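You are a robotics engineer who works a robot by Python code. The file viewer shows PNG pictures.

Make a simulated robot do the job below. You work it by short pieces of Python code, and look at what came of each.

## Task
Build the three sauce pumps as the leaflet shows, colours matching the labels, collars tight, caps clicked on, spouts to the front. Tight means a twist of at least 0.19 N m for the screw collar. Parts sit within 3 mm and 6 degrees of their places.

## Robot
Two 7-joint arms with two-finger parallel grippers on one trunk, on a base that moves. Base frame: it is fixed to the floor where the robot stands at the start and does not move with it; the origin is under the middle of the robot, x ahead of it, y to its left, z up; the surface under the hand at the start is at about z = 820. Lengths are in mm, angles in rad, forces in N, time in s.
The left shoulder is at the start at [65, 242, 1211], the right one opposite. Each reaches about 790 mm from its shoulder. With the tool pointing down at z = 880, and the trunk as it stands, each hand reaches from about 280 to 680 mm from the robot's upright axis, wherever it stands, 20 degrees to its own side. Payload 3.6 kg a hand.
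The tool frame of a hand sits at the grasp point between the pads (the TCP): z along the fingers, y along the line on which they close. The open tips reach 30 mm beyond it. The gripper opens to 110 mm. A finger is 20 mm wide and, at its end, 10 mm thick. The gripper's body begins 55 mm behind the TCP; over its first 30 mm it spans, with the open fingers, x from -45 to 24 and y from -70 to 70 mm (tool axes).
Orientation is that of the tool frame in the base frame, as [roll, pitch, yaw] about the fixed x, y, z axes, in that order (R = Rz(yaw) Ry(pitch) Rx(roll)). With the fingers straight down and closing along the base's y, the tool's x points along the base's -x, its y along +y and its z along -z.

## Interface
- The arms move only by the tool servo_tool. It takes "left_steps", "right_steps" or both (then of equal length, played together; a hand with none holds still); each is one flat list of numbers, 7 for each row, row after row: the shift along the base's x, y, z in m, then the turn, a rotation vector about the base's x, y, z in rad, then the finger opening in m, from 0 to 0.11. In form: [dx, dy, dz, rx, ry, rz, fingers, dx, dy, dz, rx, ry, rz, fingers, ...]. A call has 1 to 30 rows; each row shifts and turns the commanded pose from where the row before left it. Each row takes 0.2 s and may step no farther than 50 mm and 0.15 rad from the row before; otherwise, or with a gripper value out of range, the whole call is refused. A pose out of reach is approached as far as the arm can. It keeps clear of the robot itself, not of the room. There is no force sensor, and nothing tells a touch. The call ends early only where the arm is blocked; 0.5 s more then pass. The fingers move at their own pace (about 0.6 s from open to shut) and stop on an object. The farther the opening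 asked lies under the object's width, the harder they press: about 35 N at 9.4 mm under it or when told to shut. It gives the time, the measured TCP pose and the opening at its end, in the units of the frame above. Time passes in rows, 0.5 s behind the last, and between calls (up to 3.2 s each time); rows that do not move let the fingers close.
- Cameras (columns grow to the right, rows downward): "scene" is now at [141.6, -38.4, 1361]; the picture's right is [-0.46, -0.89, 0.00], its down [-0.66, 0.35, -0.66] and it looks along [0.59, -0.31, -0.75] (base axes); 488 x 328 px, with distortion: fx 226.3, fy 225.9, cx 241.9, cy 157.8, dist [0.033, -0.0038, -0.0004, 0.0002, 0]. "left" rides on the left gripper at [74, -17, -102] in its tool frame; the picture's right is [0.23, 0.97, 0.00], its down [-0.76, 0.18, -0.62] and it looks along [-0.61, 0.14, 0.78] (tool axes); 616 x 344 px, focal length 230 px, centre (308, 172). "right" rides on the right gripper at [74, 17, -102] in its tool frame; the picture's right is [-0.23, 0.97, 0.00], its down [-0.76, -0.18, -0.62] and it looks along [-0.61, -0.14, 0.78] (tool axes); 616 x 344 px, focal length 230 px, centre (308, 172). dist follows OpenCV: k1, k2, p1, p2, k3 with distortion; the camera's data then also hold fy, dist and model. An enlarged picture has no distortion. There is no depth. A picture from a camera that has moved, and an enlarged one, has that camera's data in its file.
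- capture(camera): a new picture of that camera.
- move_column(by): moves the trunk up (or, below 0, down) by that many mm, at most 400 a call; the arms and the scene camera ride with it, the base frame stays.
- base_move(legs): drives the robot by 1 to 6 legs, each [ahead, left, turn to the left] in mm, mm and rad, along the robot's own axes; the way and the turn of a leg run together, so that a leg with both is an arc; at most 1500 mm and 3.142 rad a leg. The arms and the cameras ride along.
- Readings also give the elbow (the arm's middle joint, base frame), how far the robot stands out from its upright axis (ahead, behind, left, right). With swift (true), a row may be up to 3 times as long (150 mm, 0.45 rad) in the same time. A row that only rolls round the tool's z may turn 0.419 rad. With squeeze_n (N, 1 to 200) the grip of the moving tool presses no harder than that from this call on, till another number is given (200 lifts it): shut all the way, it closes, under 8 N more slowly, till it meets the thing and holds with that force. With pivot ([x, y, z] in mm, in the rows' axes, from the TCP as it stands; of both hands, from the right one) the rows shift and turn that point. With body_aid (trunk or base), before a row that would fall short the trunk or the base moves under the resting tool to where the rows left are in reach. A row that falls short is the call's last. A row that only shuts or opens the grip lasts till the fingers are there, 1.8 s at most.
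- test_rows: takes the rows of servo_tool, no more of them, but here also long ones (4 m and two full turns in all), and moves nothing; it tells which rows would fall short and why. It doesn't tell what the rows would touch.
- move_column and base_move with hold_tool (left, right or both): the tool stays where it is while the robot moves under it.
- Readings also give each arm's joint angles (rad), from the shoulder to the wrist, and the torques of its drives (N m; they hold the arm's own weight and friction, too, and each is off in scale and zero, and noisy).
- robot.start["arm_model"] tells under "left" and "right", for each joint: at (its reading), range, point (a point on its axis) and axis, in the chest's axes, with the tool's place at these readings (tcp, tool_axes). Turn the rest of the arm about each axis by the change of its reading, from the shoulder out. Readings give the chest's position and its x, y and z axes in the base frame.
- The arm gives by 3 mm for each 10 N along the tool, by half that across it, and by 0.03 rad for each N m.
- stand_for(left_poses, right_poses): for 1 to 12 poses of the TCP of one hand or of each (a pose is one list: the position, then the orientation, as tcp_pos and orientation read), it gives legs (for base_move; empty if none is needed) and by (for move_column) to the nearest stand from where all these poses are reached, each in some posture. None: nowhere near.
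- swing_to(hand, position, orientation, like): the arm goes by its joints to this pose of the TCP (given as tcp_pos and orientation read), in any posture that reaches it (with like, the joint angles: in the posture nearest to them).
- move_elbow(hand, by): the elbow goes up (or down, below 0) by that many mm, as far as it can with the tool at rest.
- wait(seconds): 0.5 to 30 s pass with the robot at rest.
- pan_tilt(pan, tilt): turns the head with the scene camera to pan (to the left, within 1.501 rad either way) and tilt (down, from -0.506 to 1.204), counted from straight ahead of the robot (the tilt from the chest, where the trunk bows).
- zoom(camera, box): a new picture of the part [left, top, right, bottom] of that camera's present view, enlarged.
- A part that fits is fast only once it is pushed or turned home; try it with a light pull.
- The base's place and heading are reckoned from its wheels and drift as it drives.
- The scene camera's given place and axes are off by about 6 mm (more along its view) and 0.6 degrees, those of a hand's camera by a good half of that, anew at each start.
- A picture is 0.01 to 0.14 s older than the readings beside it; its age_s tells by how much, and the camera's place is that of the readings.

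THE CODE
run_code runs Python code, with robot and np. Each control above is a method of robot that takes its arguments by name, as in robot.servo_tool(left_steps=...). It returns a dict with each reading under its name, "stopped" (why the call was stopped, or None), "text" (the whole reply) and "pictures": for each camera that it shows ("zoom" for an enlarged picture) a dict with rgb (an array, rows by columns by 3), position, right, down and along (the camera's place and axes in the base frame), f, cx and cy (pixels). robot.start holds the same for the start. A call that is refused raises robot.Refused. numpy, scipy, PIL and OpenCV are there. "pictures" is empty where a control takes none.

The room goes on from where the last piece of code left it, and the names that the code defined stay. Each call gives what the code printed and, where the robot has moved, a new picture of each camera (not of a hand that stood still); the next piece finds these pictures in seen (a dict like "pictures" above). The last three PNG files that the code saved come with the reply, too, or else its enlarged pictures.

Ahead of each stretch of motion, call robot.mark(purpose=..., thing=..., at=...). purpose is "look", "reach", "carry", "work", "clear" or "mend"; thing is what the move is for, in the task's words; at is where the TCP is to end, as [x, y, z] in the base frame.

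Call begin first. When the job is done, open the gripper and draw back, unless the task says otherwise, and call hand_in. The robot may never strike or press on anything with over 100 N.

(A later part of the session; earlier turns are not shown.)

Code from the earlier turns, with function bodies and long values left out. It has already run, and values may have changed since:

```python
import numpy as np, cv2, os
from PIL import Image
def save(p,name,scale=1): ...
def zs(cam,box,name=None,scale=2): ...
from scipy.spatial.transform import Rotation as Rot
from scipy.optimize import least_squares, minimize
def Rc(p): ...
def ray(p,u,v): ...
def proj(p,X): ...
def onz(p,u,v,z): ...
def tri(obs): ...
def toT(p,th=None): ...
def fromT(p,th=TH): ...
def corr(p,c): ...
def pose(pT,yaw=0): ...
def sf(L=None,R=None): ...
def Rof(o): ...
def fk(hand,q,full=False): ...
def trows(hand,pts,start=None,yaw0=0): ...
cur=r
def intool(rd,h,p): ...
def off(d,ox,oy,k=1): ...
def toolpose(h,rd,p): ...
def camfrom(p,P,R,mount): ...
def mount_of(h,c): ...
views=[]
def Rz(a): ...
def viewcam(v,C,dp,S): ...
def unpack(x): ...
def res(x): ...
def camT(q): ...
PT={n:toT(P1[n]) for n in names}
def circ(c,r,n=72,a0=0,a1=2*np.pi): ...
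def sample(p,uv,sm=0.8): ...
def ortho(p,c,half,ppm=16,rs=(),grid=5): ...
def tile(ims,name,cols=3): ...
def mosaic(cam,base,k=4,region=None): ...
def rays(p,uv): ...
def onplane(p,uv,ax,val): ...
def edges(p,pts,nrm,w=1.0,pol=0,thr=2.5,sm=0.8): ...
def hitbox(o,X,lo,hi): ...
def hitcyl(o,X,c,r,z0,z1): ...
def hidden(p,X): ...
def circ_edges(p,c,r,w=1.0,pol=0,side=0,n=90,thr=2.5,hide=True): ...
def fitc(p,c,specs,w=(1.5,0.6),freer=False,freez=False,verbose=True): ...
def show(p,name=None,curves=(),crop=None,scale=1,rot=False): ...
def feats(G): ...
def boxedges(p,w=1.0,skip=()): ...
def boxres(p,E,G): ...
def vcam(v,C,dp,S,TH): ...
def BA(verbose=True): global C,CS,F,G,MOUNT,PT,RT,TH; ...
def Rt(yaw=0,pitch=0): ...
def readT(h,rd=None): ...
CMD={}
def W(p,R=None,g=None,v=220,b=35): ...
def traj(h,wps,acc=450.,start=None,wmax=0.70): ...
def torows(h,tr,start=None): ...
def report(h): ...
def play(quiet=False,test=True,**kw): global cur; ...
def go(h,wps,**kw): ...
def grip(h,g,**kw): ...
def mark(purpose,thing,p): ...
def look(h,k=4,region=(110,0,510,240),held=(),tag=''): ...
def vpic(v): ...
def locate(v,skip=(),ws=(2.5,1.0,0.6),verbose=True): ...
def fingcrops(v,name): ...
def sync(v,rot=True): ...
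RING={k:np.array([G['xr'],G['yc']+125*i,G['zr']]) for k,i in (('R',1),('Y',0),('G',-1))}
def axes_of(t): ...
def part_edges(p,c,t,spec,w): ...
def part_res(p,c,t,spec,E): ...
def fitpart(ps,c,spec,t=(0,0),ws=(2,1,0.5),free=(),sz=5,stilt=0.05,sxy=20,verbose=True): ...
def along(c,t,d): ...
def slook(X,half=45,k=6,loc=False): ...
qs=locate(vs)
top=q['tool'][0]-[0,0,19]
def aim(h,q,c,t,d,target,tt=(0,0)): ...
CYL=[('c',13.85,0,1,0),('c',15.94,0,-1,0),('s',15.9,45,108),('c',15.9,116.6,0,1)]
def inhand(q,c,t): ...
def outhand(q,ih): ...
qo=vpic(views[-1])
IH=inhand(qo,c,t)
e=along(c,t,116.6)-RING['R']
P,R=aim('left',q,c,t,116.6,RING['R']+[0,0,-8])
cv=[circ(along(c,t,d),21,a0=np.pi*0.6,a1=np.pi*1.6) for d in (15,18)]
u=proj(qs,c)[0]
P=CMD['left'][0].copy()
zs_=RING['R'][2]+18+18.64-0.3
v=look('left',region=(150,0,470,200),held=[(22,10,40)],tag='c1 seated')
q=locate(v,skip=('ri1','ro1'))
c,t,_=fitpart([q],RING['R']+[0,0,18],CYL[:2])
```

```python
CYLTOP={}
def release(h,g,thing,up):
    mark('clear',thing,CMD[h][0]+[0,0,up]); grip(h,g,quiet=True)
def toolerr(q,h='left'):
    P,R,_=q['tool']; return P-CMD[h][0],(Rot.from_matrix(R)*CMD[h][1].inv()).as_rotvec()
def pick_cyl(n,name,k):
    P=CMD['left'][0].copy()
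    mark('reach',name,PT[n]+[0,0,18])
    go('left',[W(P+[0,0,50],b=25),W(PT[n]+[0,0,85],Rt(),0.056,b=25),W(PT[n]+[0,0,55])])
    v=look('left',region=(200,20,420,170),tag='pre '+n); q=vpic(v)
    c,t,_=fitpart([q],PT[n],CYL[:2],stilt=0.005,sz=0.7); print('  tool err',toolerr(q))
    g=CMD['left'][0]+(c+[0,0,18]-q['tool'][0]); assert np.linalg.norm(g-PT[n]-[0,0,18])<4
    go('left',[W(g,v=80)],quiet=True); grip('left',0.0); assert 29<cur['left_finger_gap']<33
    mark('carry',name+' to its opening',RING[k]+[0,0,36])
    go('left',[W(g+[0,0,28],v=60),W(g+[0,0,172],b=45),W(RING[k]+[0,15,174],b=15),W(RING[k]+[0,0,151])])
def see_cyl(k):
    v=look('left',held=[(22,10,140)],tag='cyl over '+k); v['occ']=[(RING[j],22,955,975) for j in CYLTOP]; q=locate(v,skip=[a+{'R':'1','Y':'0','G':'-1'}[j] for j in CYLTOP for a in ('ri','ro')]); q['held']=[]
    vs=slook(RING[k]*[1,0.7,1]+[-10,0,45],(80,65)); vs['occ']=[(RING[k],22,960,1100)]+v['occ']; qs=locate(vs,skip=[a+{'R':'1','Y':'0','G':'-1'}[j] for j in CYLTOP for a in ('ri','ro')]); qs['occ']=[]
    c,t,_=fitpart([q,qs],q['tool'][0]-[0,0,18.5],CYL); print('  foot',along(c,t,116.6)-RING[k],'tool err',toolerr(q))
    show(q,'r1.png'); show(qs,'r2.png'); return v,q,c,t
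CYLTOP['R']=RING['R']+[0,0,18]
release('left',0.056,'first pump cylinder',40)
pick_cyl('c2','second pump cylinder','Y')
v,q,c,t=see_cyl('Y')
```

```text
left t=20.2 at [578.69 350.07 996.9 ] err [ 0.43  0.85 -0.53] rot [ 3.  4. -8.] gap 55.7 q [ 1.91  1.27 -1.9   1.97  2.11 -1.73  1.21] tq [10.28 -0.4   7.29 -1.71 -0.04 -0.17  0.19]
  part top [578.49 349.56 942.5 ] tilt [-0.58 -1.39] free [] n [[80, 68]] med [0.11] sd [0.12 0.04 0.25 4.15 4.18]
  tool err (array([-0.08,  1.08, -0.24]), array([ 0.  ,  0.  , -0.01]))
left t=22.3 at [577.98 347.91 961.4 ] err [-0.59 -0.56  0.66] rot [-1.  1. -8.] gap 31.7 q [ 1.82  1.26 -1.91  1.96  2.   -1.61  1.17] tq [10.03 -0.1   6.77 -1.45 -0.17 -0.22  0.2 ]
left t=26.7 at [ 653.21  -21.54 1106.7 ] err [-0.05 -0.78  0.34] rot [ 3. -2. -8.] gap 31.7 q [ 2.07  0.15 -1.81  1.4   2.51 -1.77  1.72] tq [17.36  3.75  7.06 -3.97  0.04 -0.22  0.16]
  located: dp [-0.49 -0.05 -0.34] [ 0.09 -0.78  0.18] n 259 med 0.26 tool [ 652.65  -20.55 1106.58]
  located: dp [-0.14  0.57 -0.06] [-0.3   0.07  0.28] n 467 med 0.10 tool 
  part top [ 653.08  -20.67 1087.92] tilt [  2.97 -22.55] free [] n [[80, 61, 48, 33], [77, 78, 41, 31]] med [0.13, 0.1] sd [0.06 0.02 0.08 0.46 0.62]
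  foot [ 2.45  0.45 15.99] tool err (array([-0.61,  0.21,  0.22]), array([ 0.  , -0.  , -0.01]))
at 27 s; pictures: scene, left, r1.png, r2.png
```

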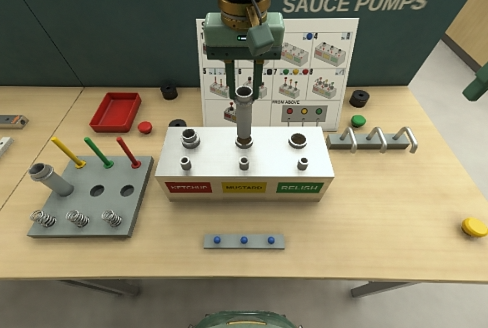

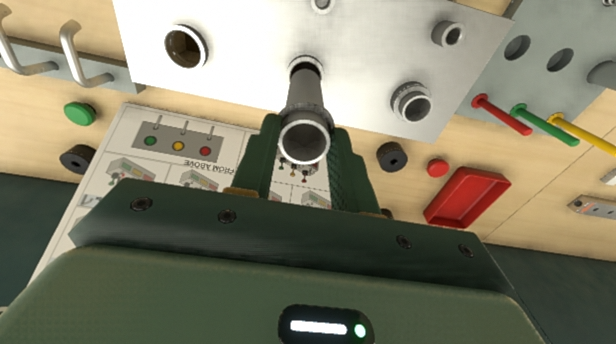

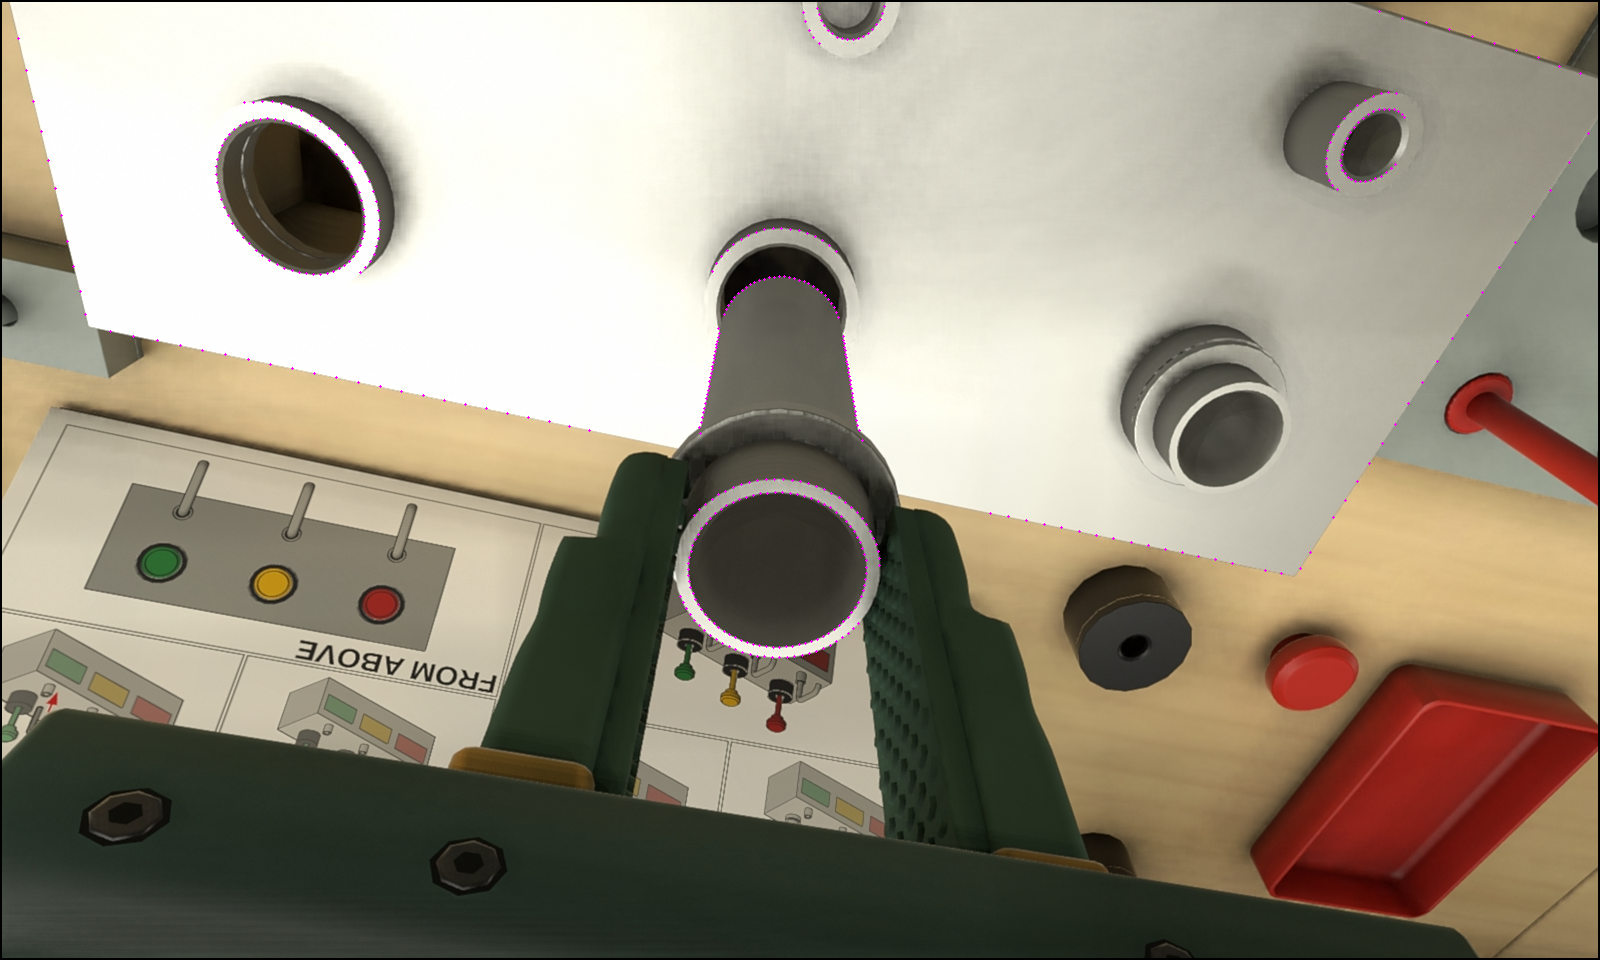

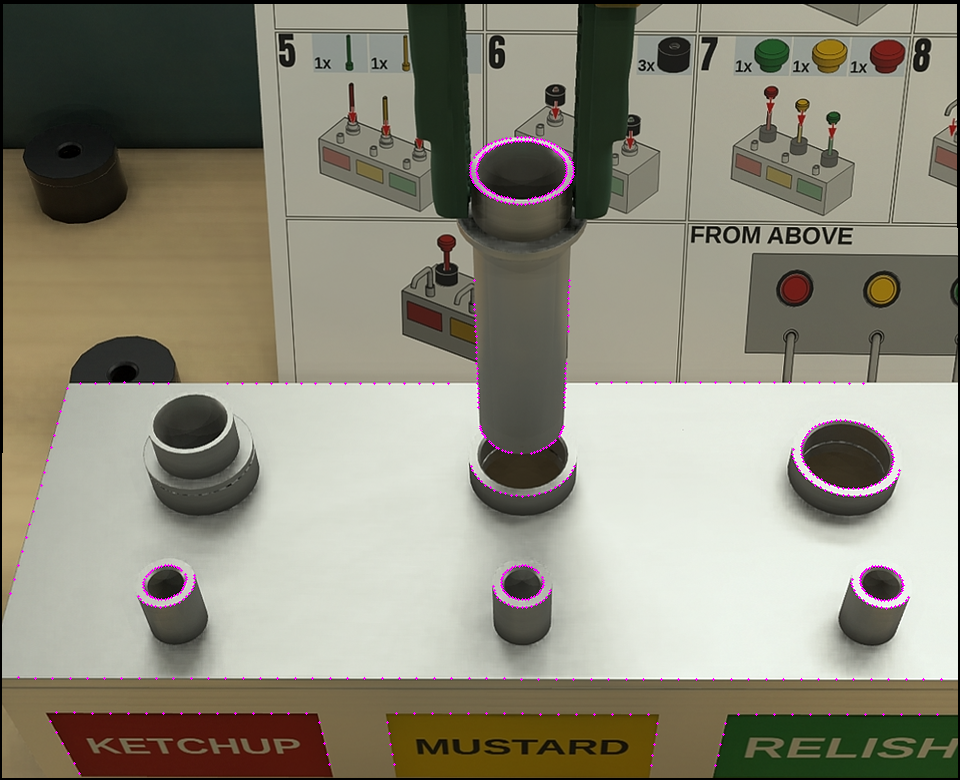

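```python
def put_cyl(k,q,c,t):
    ih=inhand(q,c,t); P,R=aim('left',q,c,t,116.6,RING[k])
    go('left',[W(P+[0,0,7],R,v=35,b=2),W(P+[0,0,-8],v=20)])
    ez=readT('left')[0][2]-CMD['left'][0][2]; assert ez<2.2,ez
    go('left',[W(P+[0,0,-88],v=90,b=1),W(P+[0,0,-98.6-1.5],v=30)])
    v=look('left',region=(200,60,420,180),held=[],tag='seated'); q=vpic(v)
    c,t,_=fitpart([q],RING[k]+[0,0,18],CYL[:2],stilt=0.01); print('  seat',c-RING[k],inhand(q,c,t)[0],ih[0])
    assert abs(c[2]-RING[k][2]-18)<1.8
    CYLTOP[k]=RING[k]+[0,0,18]
views.append(v)
put_cyl('Y',q,c,t)
release('left',0.056,'second pump cylinder',40)
pick_cyl('c3','third pump cylinder','G')
v,q,c,t=see_cyl('G')
```

```text
left t=28.3 at [ 653.75  -20.01 1081.3 ] err [-0.11  0.8  -1.11] rot [-2. -1. -6.] gap 31.7 q [ 2.02  0.15 -1.82  1.4   2.47 -1.74  1.71] tq [17.22  3.21  7.18 -3.63  0.03 -0.21  0.17]
left t=30.2 at [653.78 -20.32 993.8 ] err [-0.08  0.49  3.49] rot [-2. -4. -7.] gap 31.7 q [ 1.85  0.14 -1.87  1.41  2.25 -1.59  1.68] tq [15.    1.21  5.74 -2.31  0.26 -0.26  0.16]
  part top [653.38 -20.13 974.78] tilt [-1.99  0.6 ] free [] n [[80, 31]] med [0.11] sd [0.14 0.04 0.25 5.36 5.47]
  seat [ 0.12  0.63 19.42] [-0.35 -0.16 18.6 ] [-0.39 -0.16 18.66]
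left t=34.9 at [576.94 424.14 996.5 ] err [-1.28  0.14 -0.95] rot [ 2. -1.  2.] gap 55.6 q [ 1.91  1.39 -1.9   1.83  2.11 -1.75  0.98] tq [ 8.95 -1.78  7.09 -1.66 -0.03 -0.24  0.17]
  part top [577.64 424.07 942.15] tilt [-1.01 -0.8 ] free [] n [[80, 68]] med [0.11] sd [0.12 0.04 0.25 4.14 4.16]
  tool err (array([-0.84, -0.34, -0.5 ]), array([ 0., -0.,  0.]))
left t=36.8 at [577.94 425.11 960.2 ] err [-0.55  0.7  -0.45] rot [2. 2. 1.] gap 31.6 q [ 1.82  1.37 -1.92  1.81  2.02 -1.61  0.92] tq [10.24 -0.62  7.65 -1.9  -0.12 -0.08  0.13]
left t=42.1 at [ 652.07 -145.35 1105.  ] err [-1.19  0.42 -1.36] rot [ 1. -0. -2.] gap 31.6 q [ 1.96 -0.27 -1.68  0.89  2.5  -1.93  1.77] tq [16.54  3.71  5.89 -3.25 -0.08 -0.22  0.18]
  located: dp [-0.08 -0.59  0.43] [ 0.13 -0.5   0.25] n 144 med 0.18 tool [ 651.75 -145.89 1105.52]
  located: dp [-0.15  0.39 -0.04] [-0.06  0.06 -0.13] n 314 med 0.07 tool 
  part top [ 652.38 -145.94 1087.78] tilt [ -8.4  -26.33] free [] n [[80, 60, 47, 34], [66, 58, 50, 36]] med [0.16, 0.15] sd [0.05 0.03 0.08 0.48 0.61]
  foot [ 2.19 -1.15 15.87] tool err (array([-1.51, -0.12, -0.84]), array([ 0., -0.,  0.]))
at 42 s; pictures: scene, left, r1.png, r2.png
```

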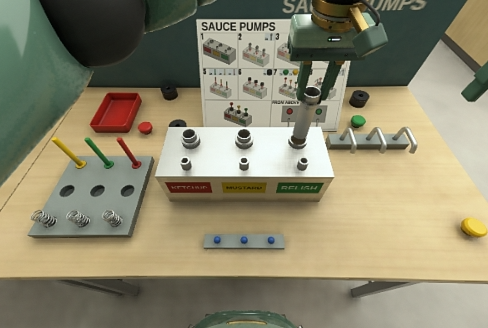

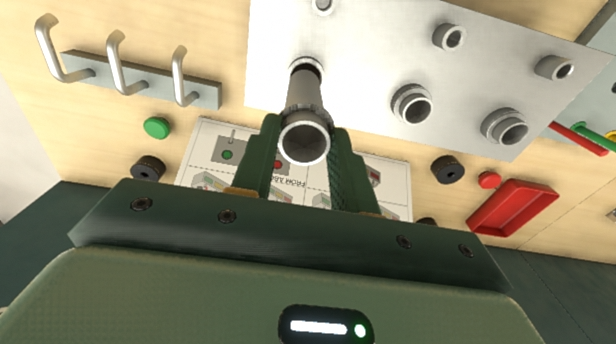

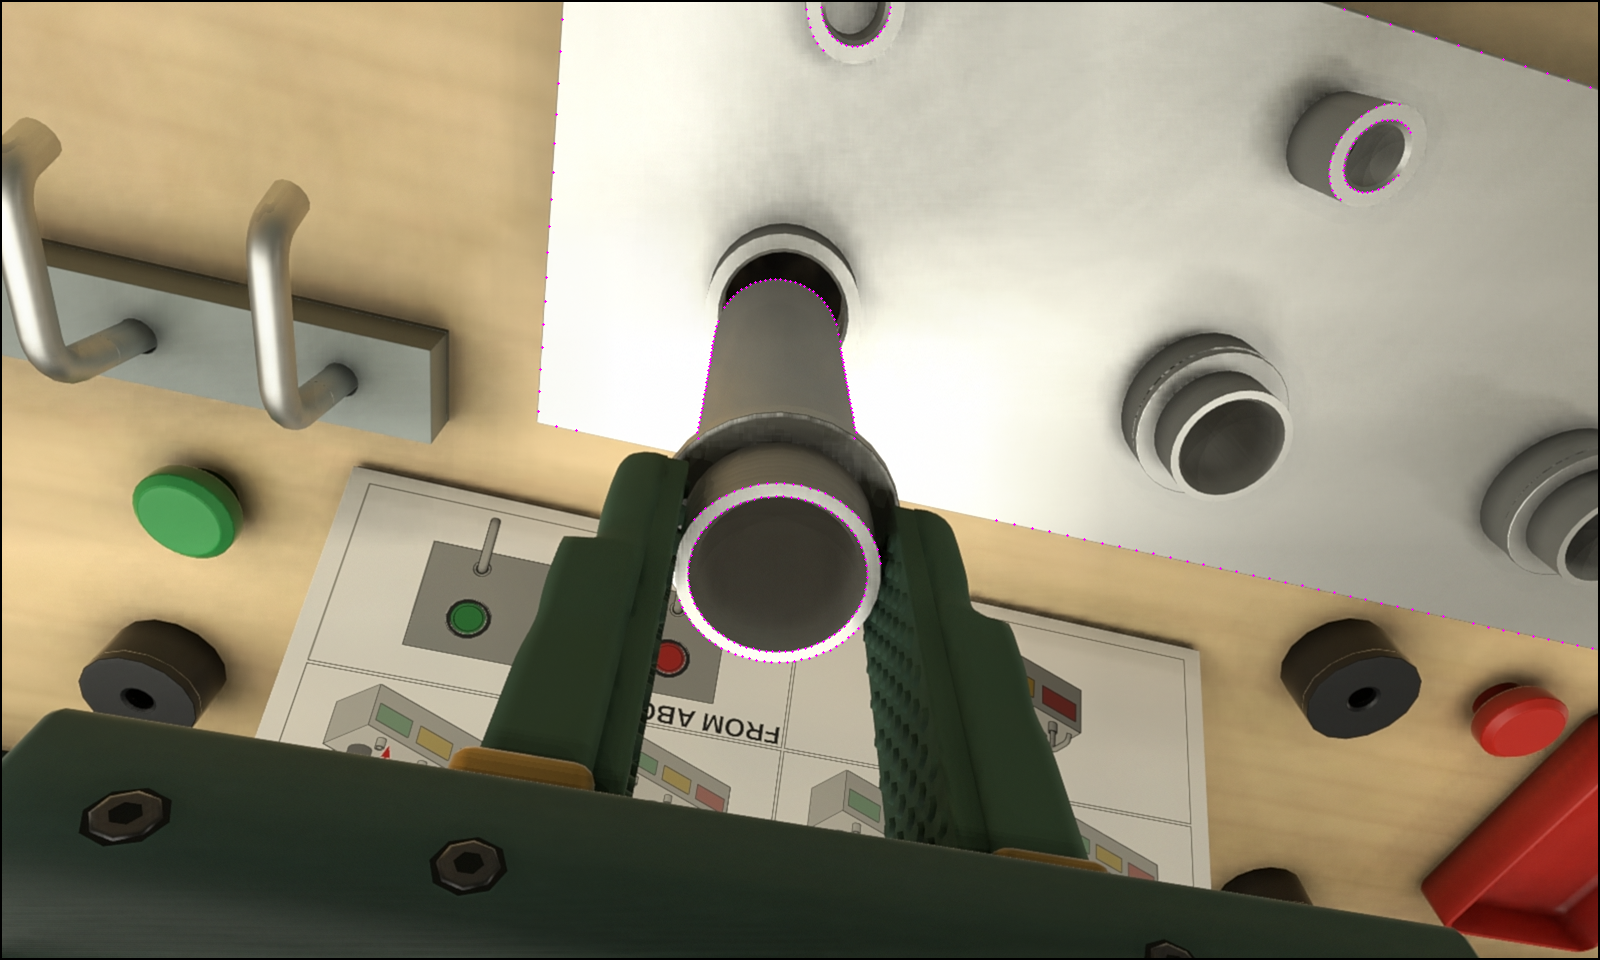

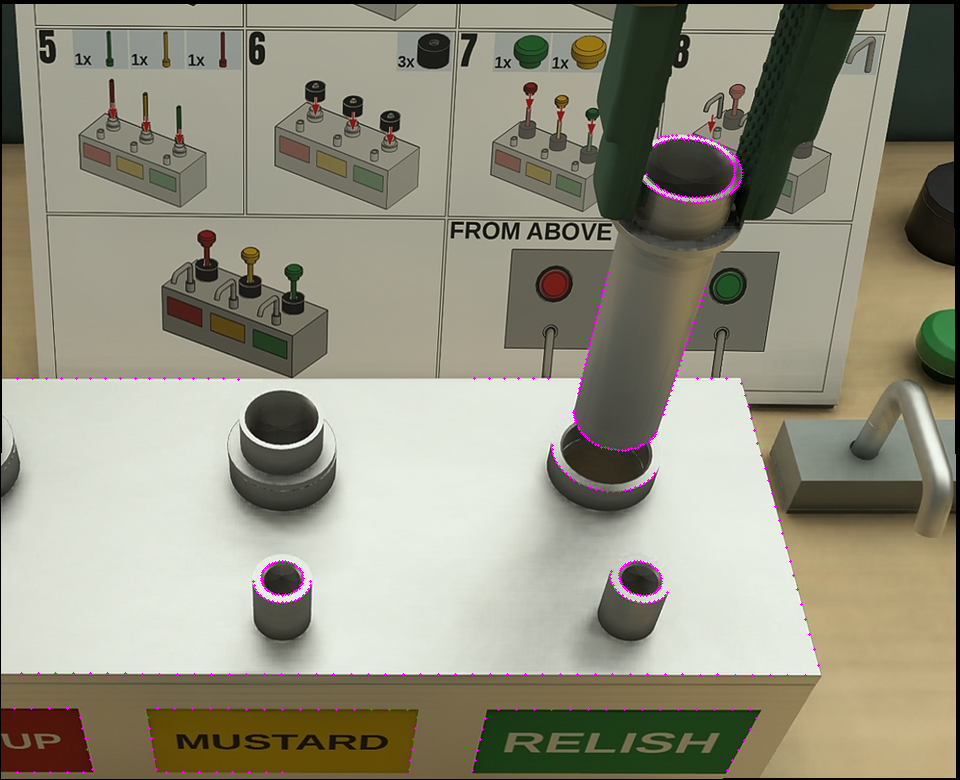

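```python
q['occ']=[]
cc,_,_=fitpart([q],CYLTOP['Y'],CYL[:2],stilt=0.01); print(cc-RING['Y'])
views.append(v)
put_cyl('G',q,c,t)
```

```text
part top [653.66 -20.45 973.66] tilt [ 0.55 -1.74] free [] n [[80, 62]] med [0.11] sd [0.23 0.42 0.71 6.89 6.86]
[ 0.4   0.32 18.3 ]
left t=43.8 at [ 653.37 -146.1  1081.3 ] err [-1.24 -0.36 -1.25] rot [-1. -3.  0.] gap 31.6 q [ 1.9  -0.29 -1.7   0.86  2.48 -1.92  1.75] tq [17.65  4.25  5.81 -3.42 -0.01 -0.14  0.23]
left t=45.7 at [ 653.38 -144.58  990.3 ] err [-1.24  1.16 -0.15] rot [-3. -3.  0.] gap 31.6 q [ 1.73 -0.28 -1.76  0.88  2.28 -1.75  1.69] tq [14.82  2.41  5.35 -2.52 -0.01 -0.36  0.14]
  part top [ 652.8  -144.49  973.  ] tilt [-2.13  2.04] free [] n [[80, 30]] med [0.11] sd [0.14 0.04 0.25 5.33 5.43]
  seat [-0.46  1.28 17.64] [-0.35 -0.11 17.32] [-0.59 -0.05 17.74]
at 46 s; pictures: scene, left, 363_zoom.png, 364_zoom.png, 365_zoom.png
```

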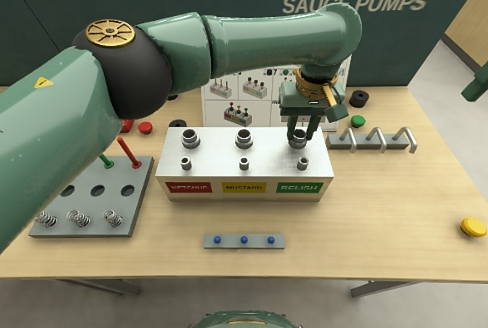

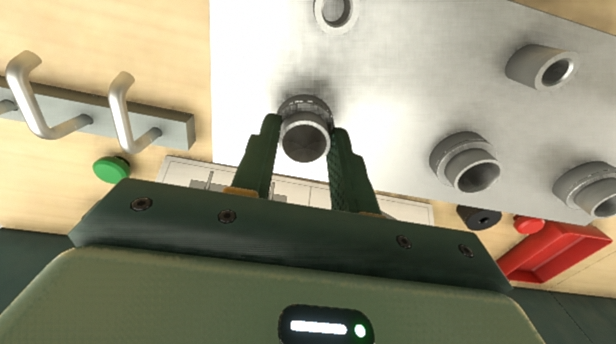

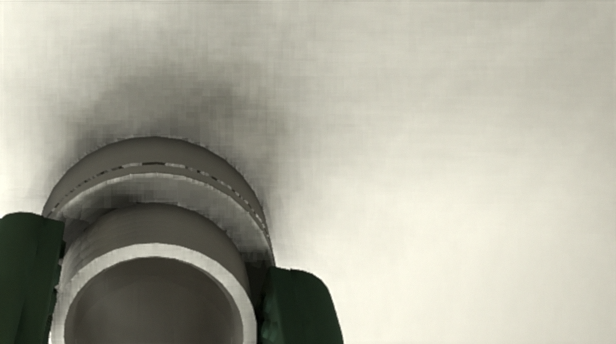

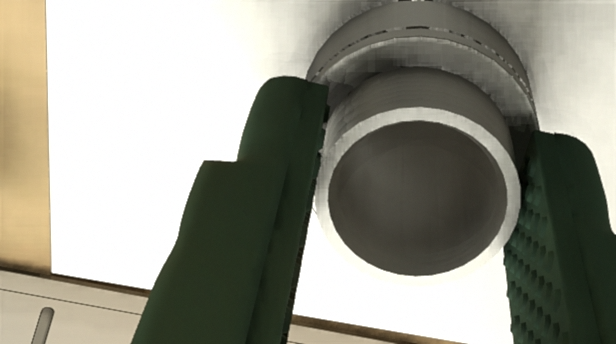

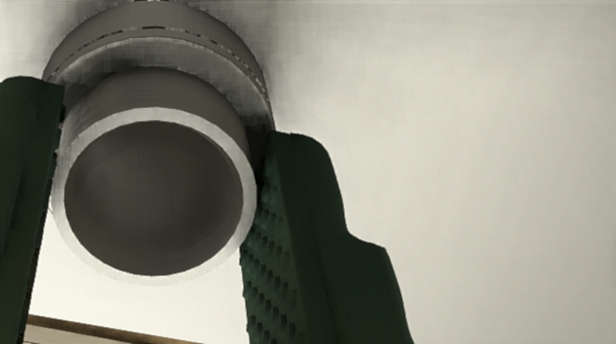

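```python
def fitball(ps,c,r_=8.,freer=False,ws=(1.5,0.7,0.5),sz=5,verbose=True):
    x=np.r_[c,r_]; c0=np.array(c,float)
    for w in ws:
        Es=[]
        for p in ps:
            d=x[:3]-p['position']; D=np.linalg.norm(d); d/=D; e1=np.cross(d,[0,1,0.01]); e1/=np.linalg.norm(e1); e2=np.cross(d,e1)
            a=np.linspace(0,2*np.pi,60,endpoint=False); N=np.outer(np.cos(a),e1)+np.outer(np.sin(a),e2); pts=x[:3]+x[3]/np.sqrt(1-(x[3]/D)**2)*N
            uv,ok=edges(p,pts,N,w,0,2.5); ok&=~hidden(p,pts); Es.append(uv[ok])
        def rs(x):
            e=np.concatenate([1000*(np.linalg.norm(np.cross(rays(p,E),x[:3]-p['position']),axis=1)-x[3])/np.linalg.norm(x[:3]-p['position']) for p,E in zip(ps,Es)])
            return np.r_[np.sign(e)*np.sqrt(np.log1p((e/0.8)**2))*0.8/1.2,(x[3]-r_)/(2 if freer else 0.005),(x[2]-c0[2])/sz]
        so=least_squares(rs,x); x=so.x
    for p,E in zip(ps,Es): p.setdefault('dots',[]).append(E)
    if verbose: print('  ball',x,[len(E) for E in Es],'med %.2f'%np.median(np.abs(so.fun)))
    return x[:3]
QV=[vpic(vv) for vv in views[:6]]
BALL={}
for k,y in (('R',39.1),('Y',-20.8),('G',-80.8)):
    BALL[k]=fitball([QV[0],QV[1],QV[2],QV[3]] if k!='G' else [QV[0],QV[3]],[458.2,y,836.5],freer=True,sz=5 if k!='G' else 0.2)
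pre=BALL['G']+[0,0,65]
P=CMD['left'][0].copy()
wps=[W(P+[0,0,50],b=25),W([490,-85,1035],Rt(),0.040,b=50),W(pre+[0,0,50],b=30),W(pre)]
tr=traj('left',wps); print(len(tr),robot.test_rows(left_steps=sum(torows('left',tr),[]))['text'])
```

```text
ball [458.45  39.25 836.51   7.77] [54, 60, 60, 59] med 0.11
  ball [458.45 -20.72 836.55   7.79] [52, 60, 53, 60] med 0.08
  ball [458.42 -80.74 836.51   7.79] [54, 60] med 0.09
11 every row is in reach
at 46 s; pictures: scene
```

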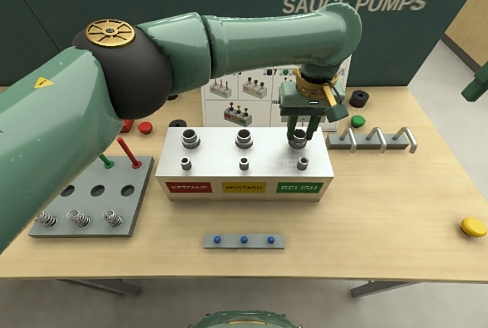

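```python
release('left',0.056,'third pump cylinder',40)
mark('reach','first ball',BALL['G']+[0,0,25.5])
go('left',wps)
v=look('left',region=(154,20,462,170),tag='pre ballG'); q=vpic(v)
b=fitball([q],BALL['G'],7.8,sz=0.5); print(toolerr(q))
b2=fitball([q],BALL['G'],7.8,sz=10)
show(q,'r1.png')
```

```text
left t=49.6 at [456.99 -80.49 900.2 ] err [-1.43  0.25 -1.31] rot [-1. -5. -4.] gap 39.4 q [ 1.72 -0.06 -1.99  1.9   1.84 -1.38  2.37] tq [12.01  2.09  6.54 -1.12 -0.15 -0.14  0.21]
  ball [457.97 -80.28 836.66   7.8 ] [59] med 0.18
(array([-1.47,  0.04, -1.5 ]), array([ 0., -0., -0.]))
  ball [457.72 -80.32 837.15   7.8 ] [59] med 0.18
at 50 s; pictures: scene, left, r1.png
```

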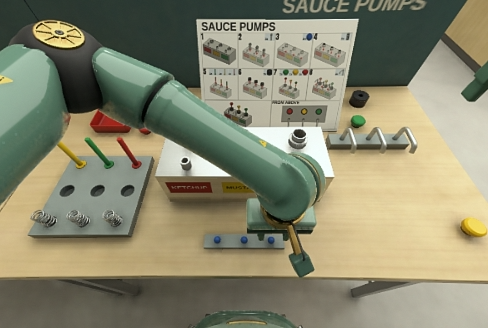

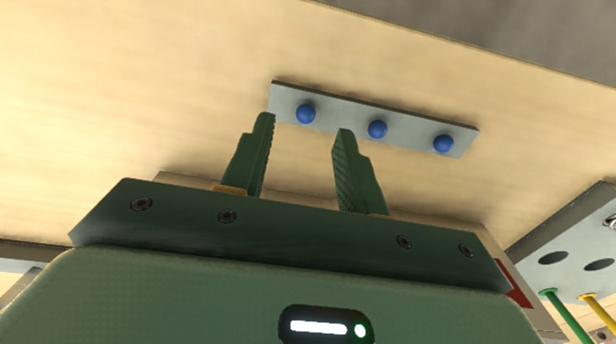

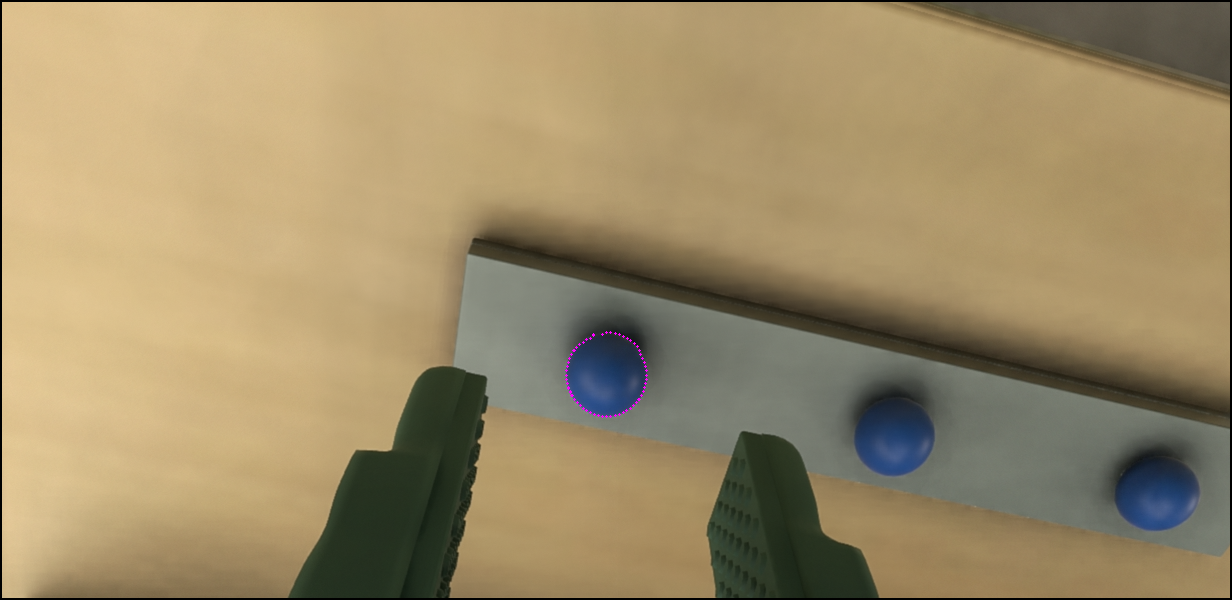

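```python
def grab_ball(k,q,b,name):
    g=CMD['left'][0]+(b+[0,0,25.3]-q['tool'][0]); assert np.linalg.norm(g-BALL[k]-[0,0,25.3])<4
    go('left',[W(g,v=70)],quiet=True); grip('left',0.0,squeeze_n=15); assert 12<cur['left_finger_gap']<17
    T=CYLTOP[k]
    mark('carry',name+' into its cylinder',T+[0,0,32])
    go('left',[W(g+[0,0,175],b=60),W(T+[-10,0,58],b=15),W(T+[0,0,42])])
    v=look('left',region=(154,40,462,190),tag='ball over'); q=vpic(v)
    q['tool']=q['tool'][:2]+(v['gap'],)
    q2=dict(q); q2.pop('tool')
    b=fitball([q2],q['tool'][0]-[0,0,25.3],7.8,sz=2); q['held']=[(8,18,33)]
    c,t,_=fitpart([q],T,CYL[:2],stilt=0.005,sz=0.7); q['dots']+=q2['dots']
    print('  ball-mouth',b-c,'ball in hand',b-q['tool'][0],toolerr(q)[0]); show(q,'r1.png'); return q,b,c
q,b,c=grab_ball('G',q,(b+b2)/2,'first ball')
```

```text
left t=52.3 at [459.28 -82.02 863.  ] err [-0.03 -1.68 -0.71] rot [ 1. -0. -4.] gap 14.8 q [ 1.62 -0.06 -2.03  1.84  1.75 -1.36  2.34] tq [12.23  0.47  6.32 -1.19 -0.2  -0.33  0.1 ]
left t=55.1 at [ 651.33 -145.89 1016.3 ] err [-1.93 -0.12  0.94] rot [ 1. -0. -4.] gap 14.7 q [ 1.8  -0.26 -1.76  0.94  2.32 -1.75  1.72] tq [15.8   2.66  5.63 -2.99 -0.13 -0.24  0.11]
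  ball [ 651.83 -145.31  988.73    7.8 ] [52] med 0.21
  part top [ 653.19 -145.68  973.45] tilt [0.01 0.28] free [] n [[22, 22]] med [0.32] sd [0.26 0.1  0.65 4.98 4.97]
  ball-mouth [-1.37  0.37 15.28] ball in hand [  0.08  -0.05 -27.  ] [-1.51  0.5   0.37]
at 55 s; pictures: scene, left, r1.png
```

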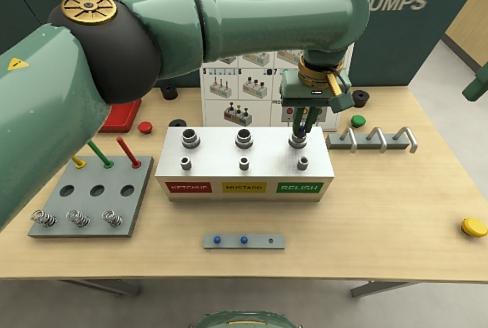

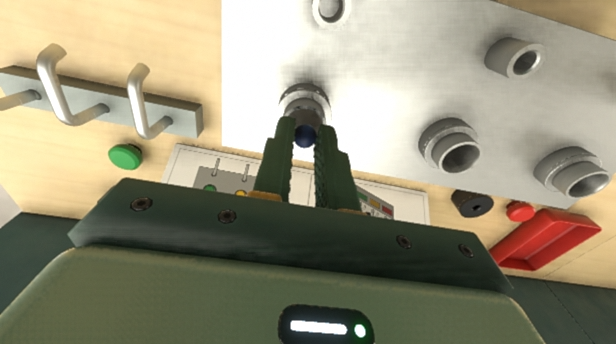

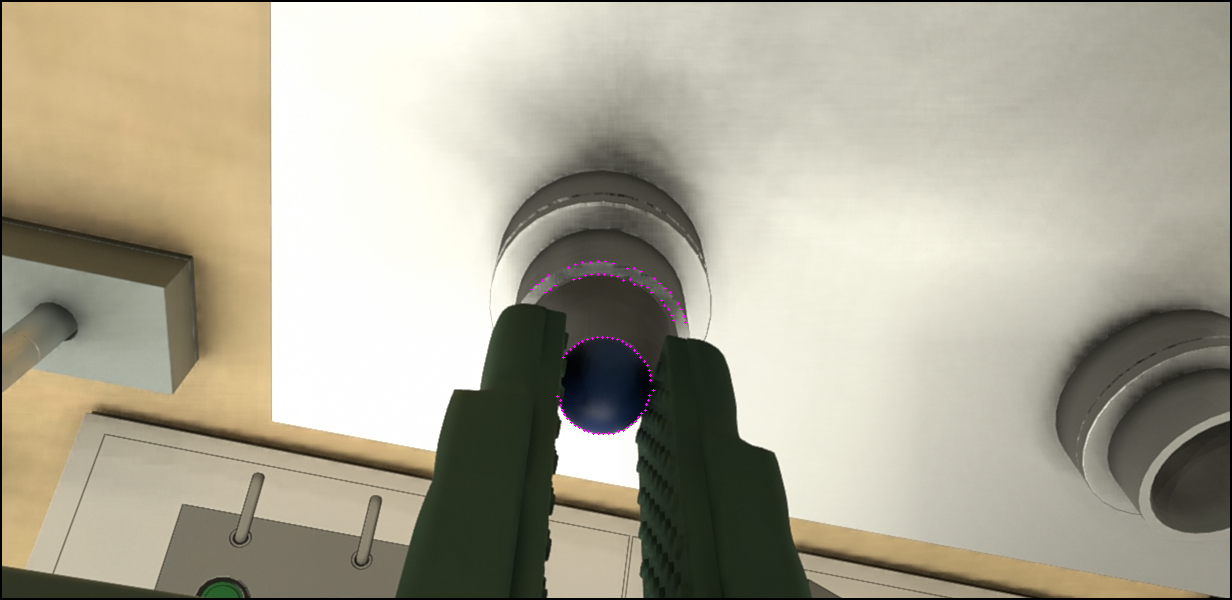

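```python
def drop_ball(k,q,b,c,name):
    P=CMD['left'][0]+np.r_[(c-b)[:2],c[2]+32-q['tool'][0][2]]
    go('left',[W(P,v=40)],quiet=True)
    mark('clear',name,P+[0,0,20]); play(left=[[P,CMD['left'][1],0.024]]*2,test=False)
    p=robot.capture(camera='left')['pictures']['left']; Image.fromarray(p['rgb'][40:200,220:400]).resize((720,640)).save('r2.png')
def to_ball(k,name):
    pre=BALL[k]+[0,0,62]; P=CMD['left'][0].copy()
    mark('reach',name,BALL[k]+[0,0,25])
    go('left',[W(P+[0,0,26],b=13),W([490,BALL[k][1],1028],Rt(),0.040,b=50),W(pre+[0,0,50],b=30),W(pre)])
    v=look('left',region=(231,70,385,156),tag='pre ball'); q=vpic(v)
    b=fitball([q],BALL[k],7.8,sz=0.8); return q,b
drop_ball('G',q,b,c,'first ball')
q,b=to_ball('Y','second ball')
q,b,c=grab_ball('Y',q,b-[0,0,0.7],'second ball')
```

```text
left t=56.6 at [ 653.23 -146.27 1003.6 ] err [-1.4  -0.13 -1.48] rot [ 3. -0. -4.] gap 23.7 q [ 1.77 -0.27 -1.77  0.93  2.29 -1.74  1.71] tq [16.14  2.49  5.44 -2.58 -0.04 -0.19  0.17]
left t=59.6 at [457.45 -21.25 896.9 ] err [-1.   -0.53 -1.65] rot [ 3.  2. -4.] gap 39.8 q [ 1.69  0.14 -2.    2.07  1.76 -1.42  2.37] tq [12.19  1.98  6.2  -0.62 -0.12 -0.19  0.18]
  ball [457.44 -21.23 836.73   7.8 ] [58] med 0.19
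left t=62.5 at [456.27 -20.77 861.4 ] err [-2.2   0.04 -1.31] rot [ 4. -2. -1.] gap 14.5 q [ 1.61  0.13 -2.05  2.02  1.66 -1.39  2.37] tq [11.94  1.44  6.15  0.1   0.19 -0.06  0.14]
TEST: left hand would fall short: row 4 (row 4: the arm would meet the robot's body; short by 13.0 mm and 0.0 rad; another posture of the arm reaches the last pose; with body_aid the robot looks for a place from which the rows are in reach)
Traceback (most recent call last):
  File "code38", line 14, in <module>
    q,b,c=grab_ball('Y',q,b-[0,0,0.7],'second ball')
          ~~~~~~~~~^^^^^^^^^^^^^^^^^^^^^^^^^^^^^^^^^
  File "code37", line 6, in grab_ball
    go('left',[W(g+[0,0,175],b=60),W(T+[-10,0,58],b=15),W(T+[0,0,42])])
    ~~^^^^^^^^^^^^^^^^^^^^^^^^^^^^^^^^^^^^^^^^^^^^^^^^^^^^^^^^^^^^^^^^^
  File "code22", line 57, in go
    def go(h,wps,**kw): play(**{h:traj(h,wps)},**kw)
                        ~~~~^^^^^^^^^^^^^^^^^^^^^^^^
  File "code22", line 50, in play
    if 'every row is in reach' not in tx: print('TEST:',tx); raise RuntimeError('not in reach')
                                                             ^^^^^^^^^^^^^^^^^^^^^^^^^^^^^^^^^^
RuntimeError: not in reach
at 62 s; pictures: scene, left, r2.png
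```

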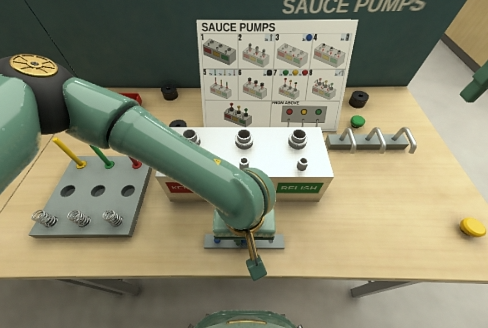

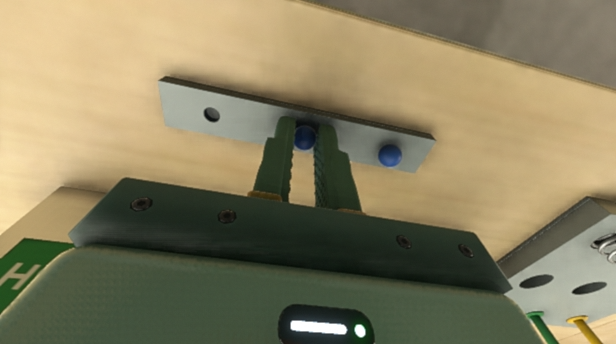

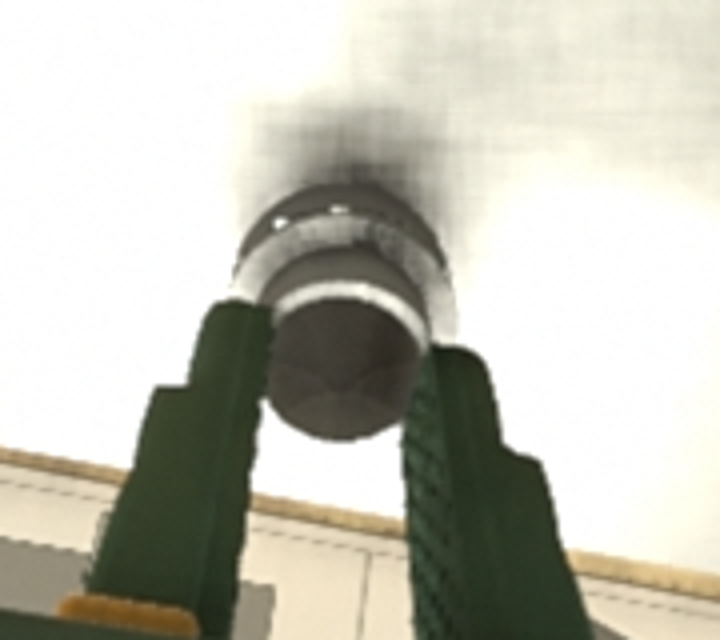

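```python
def carry_ball(k,name):
    T=CYLTOP[k]; g=CMD['left'][0].copy()
    mark('carry',name+' into its cylinder',T+[0,0,32])
    go('left',[W(g+[0,0,35],b=17),W([505,0.75*g[1]+0.25*T[1],1036],b=50),W(T+[-10,0,58],b=15),W(T+[0,0,42])])
    v=look('left',region=(231,70,385,156),tag='ball over'); q=vpic(v)
    q2=dict(q); q2.pop('tool')
    b=fitball([q2],q['tool'][0]-[0,0,26],7.8,sz=2); q['held']=[(8,18,33)]
    c,t,_=fitpart([q],T,CYL[:2],stilt=0.005,sz=0.7); q['dots']+=q2['dots']
    print('  ball-mouth',b-c,'ball in hand',b-q['tool'][0],toolerr(q)[0]); show(q,'r1.png')
    assert np.linalg.norm((b-c)[:2])<4 and np.linalg.norm(b-q['tool'][0]+[0,0,26])<4
    return q,b,c
def grab_ball(k,q,b):
    g=CMD['left'][0]+(b+[0,0,25.0]-q['tool'][0]); assert np.linalg.norm(g-BALL[k]-[0,0,25.3])<4
    go('left',[W(g,v=70)],quiet=True); grip('left',0.0,squeeze_n=15); assert 12<cur['left_finger_gap']<17
q,b,c=carry_ball('Y','second ball')
drop_ball('Y',q,b,c,'second ball')
os.replace('r2.png','r3.png')
q,b=to_ball('R','third ball')
grab_ball('R',q,b)
q,b,c=carry_ball('R','third ball')
drop_ball('R',q,b,c,'third ball')
```

```text
left t=64.8 at [ 651.8   -20.52 1014.7 ] err [-1.46  0.25 -0.66] rot [ 1. -0. -3.] gap 14.5 q [ 1.84  0.16 -1.78  1.44  2.25 -1.68  1.75] tq [16.04  1.98  6.89 -2.32 -0.08 -0.13  0.21]
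  ball [651.91 -20.44 989.19   7.8 ] [49] med 0.24
  part top [652.35 -20.07 973.39] tilt [0.1 0.1] free [] n [[22, 17]] med [0.25] sd [0.27 0.1  0.66 4.99 4.98]
  ball-mouth [-0.45 -0.36 15.79] ball in hand [  0.57  -0.01 -25.46] [-1.93  0.34 -0.71]
left t=66.3 at [ 652.19  -19.91 1004.6 ] err [-1.52  0.49 -1.51] rot [ 4. -1.  1.] gap 23.8 q [ 1.82  0.16 -1.79  1.44  2.23 -1.67  1.75] tq [16.38  1.7   6.93 -2.21 -0.09 -0.21  0.13]
left t=68.8 at [459.23  39.98 898.8 ] err [0.78 0.72 0.29] rot [ 2. -0. -2.] gap 39.7 q [ 1.68  0.36 -2.02  2.23  1.69 -1.46  2.34] tq [11.72  0.78  5.75 -0.02 -0.15 -0.13  0.17]
  ball [458.86  39.08 836.89   7.8 ] [59] med 0.14
left t=71.9 at [458.31  37.3  860.9 ] err [-0.39 -1.12 -1.  ] rot [ 4. -7. -3.] gap 14.8 q [ 1.59  0.34 -2.06  2.17  1.58 -1.44  2.34] tq [11.89  0.59  5.71  0.3  -0.03 -0.04  0.19]
left t=74.4 at [ 652.68  104.16 1014.6 ] err [-0.59 -0.08 -0.76] rot [-1.  5. -5.] gap 14.8 q [ 1.86  0.52 -1.81  1.68  2.21 -1.68  1.63] tq [16.18  1.68  7.24 -2.32 -0.11 -0.15  0.22]
  ball [653.08 104.   989.     7.8 ] [54] med 0.27
  part top [653.87 103.6  973.19] tilt [-0.14 -0.23] free [] n [[23, 11]] med [0.47] sd [0.29 0.12 0.69 5.   4.99]
  ball-mouth [-0.79  0.4  15.81] ball in hand [  0.73   0.04 -25.38] [-0.91 -0.28 -0.98]
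left t=76.0 at [ 653.28  103.76 1005.5 ] err [-0.77 -0.07 -0.67] rot [-1.  3. -5.] gap 23.8 q [ 1.84  0.52 -1.81  1.68  2.18 -1.66  1.63] tq [15.35  1.84  7.17 -1.79 -0.08 -0.16  0.18]
at 76 s; pictures: scene, left, r3.png, r1.png, r2.png
```

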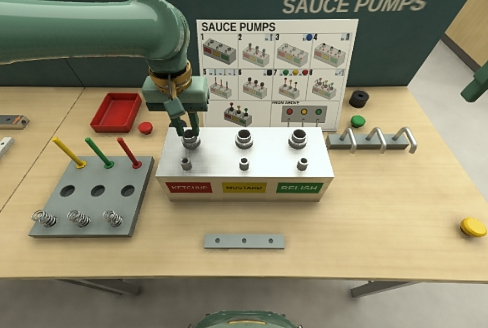

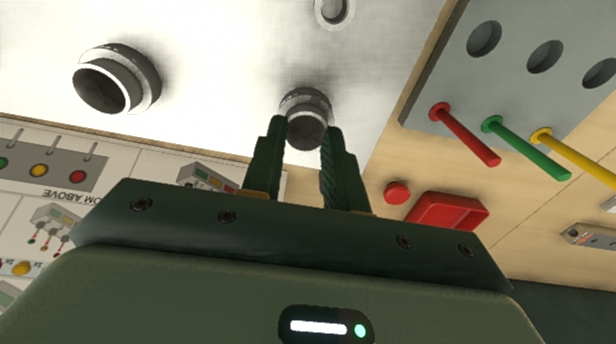

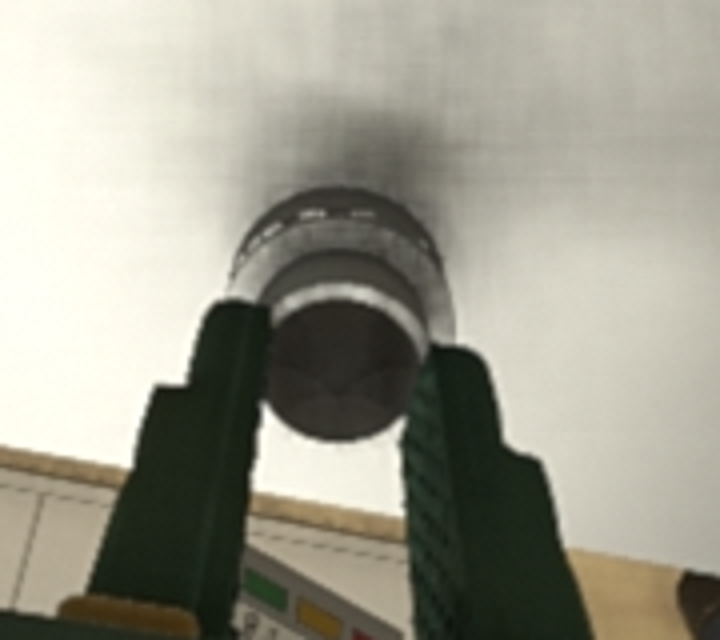

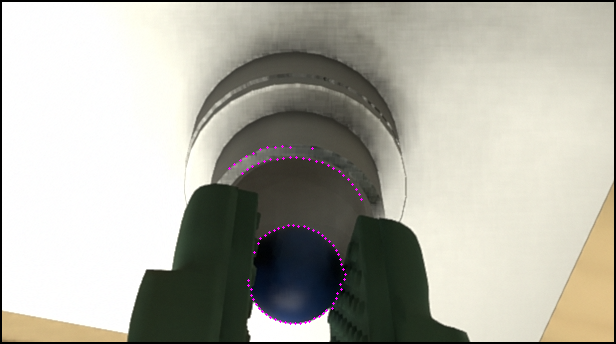

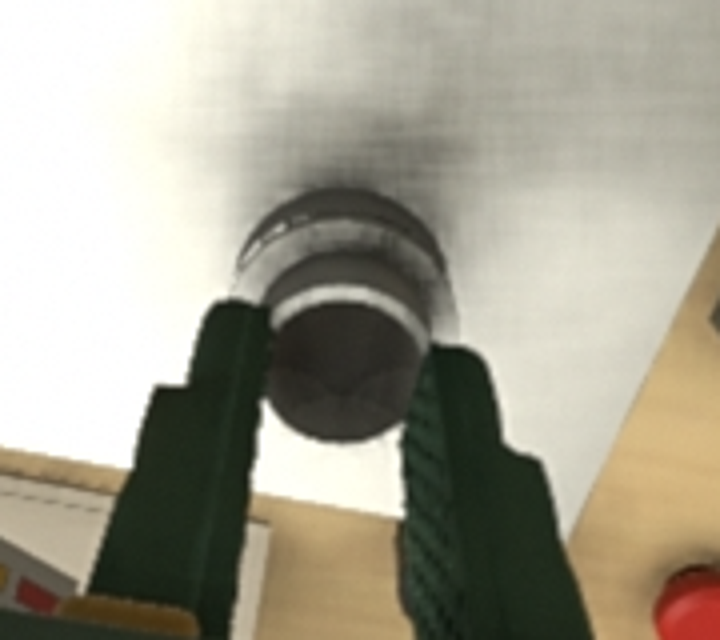

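```python
QV=[vpic(vv) for vv in views[:7]]
tl=[]
for qq in (QV[3],QV[5],QV[2],QV[1],QV[0]):
    c=np.array([500.5,274.2,881]); u=proj(qq,c-[0,0,18])[0]; s_=int(38*qq['f']/np.linalg.norm(c-qq['position'])*1.1)
    tl.append(show(qq,curves=[circ(c,12.5),circ(c*[1,1,0]+[0,0,842],13)],crop=(u[0]-s_,u[1]-s_,u[0]+s_,u[1]+s_),scale=270/s_))
tile(tl,'r1.png')
```

```text
at 76 s; pictures: r1.png
```

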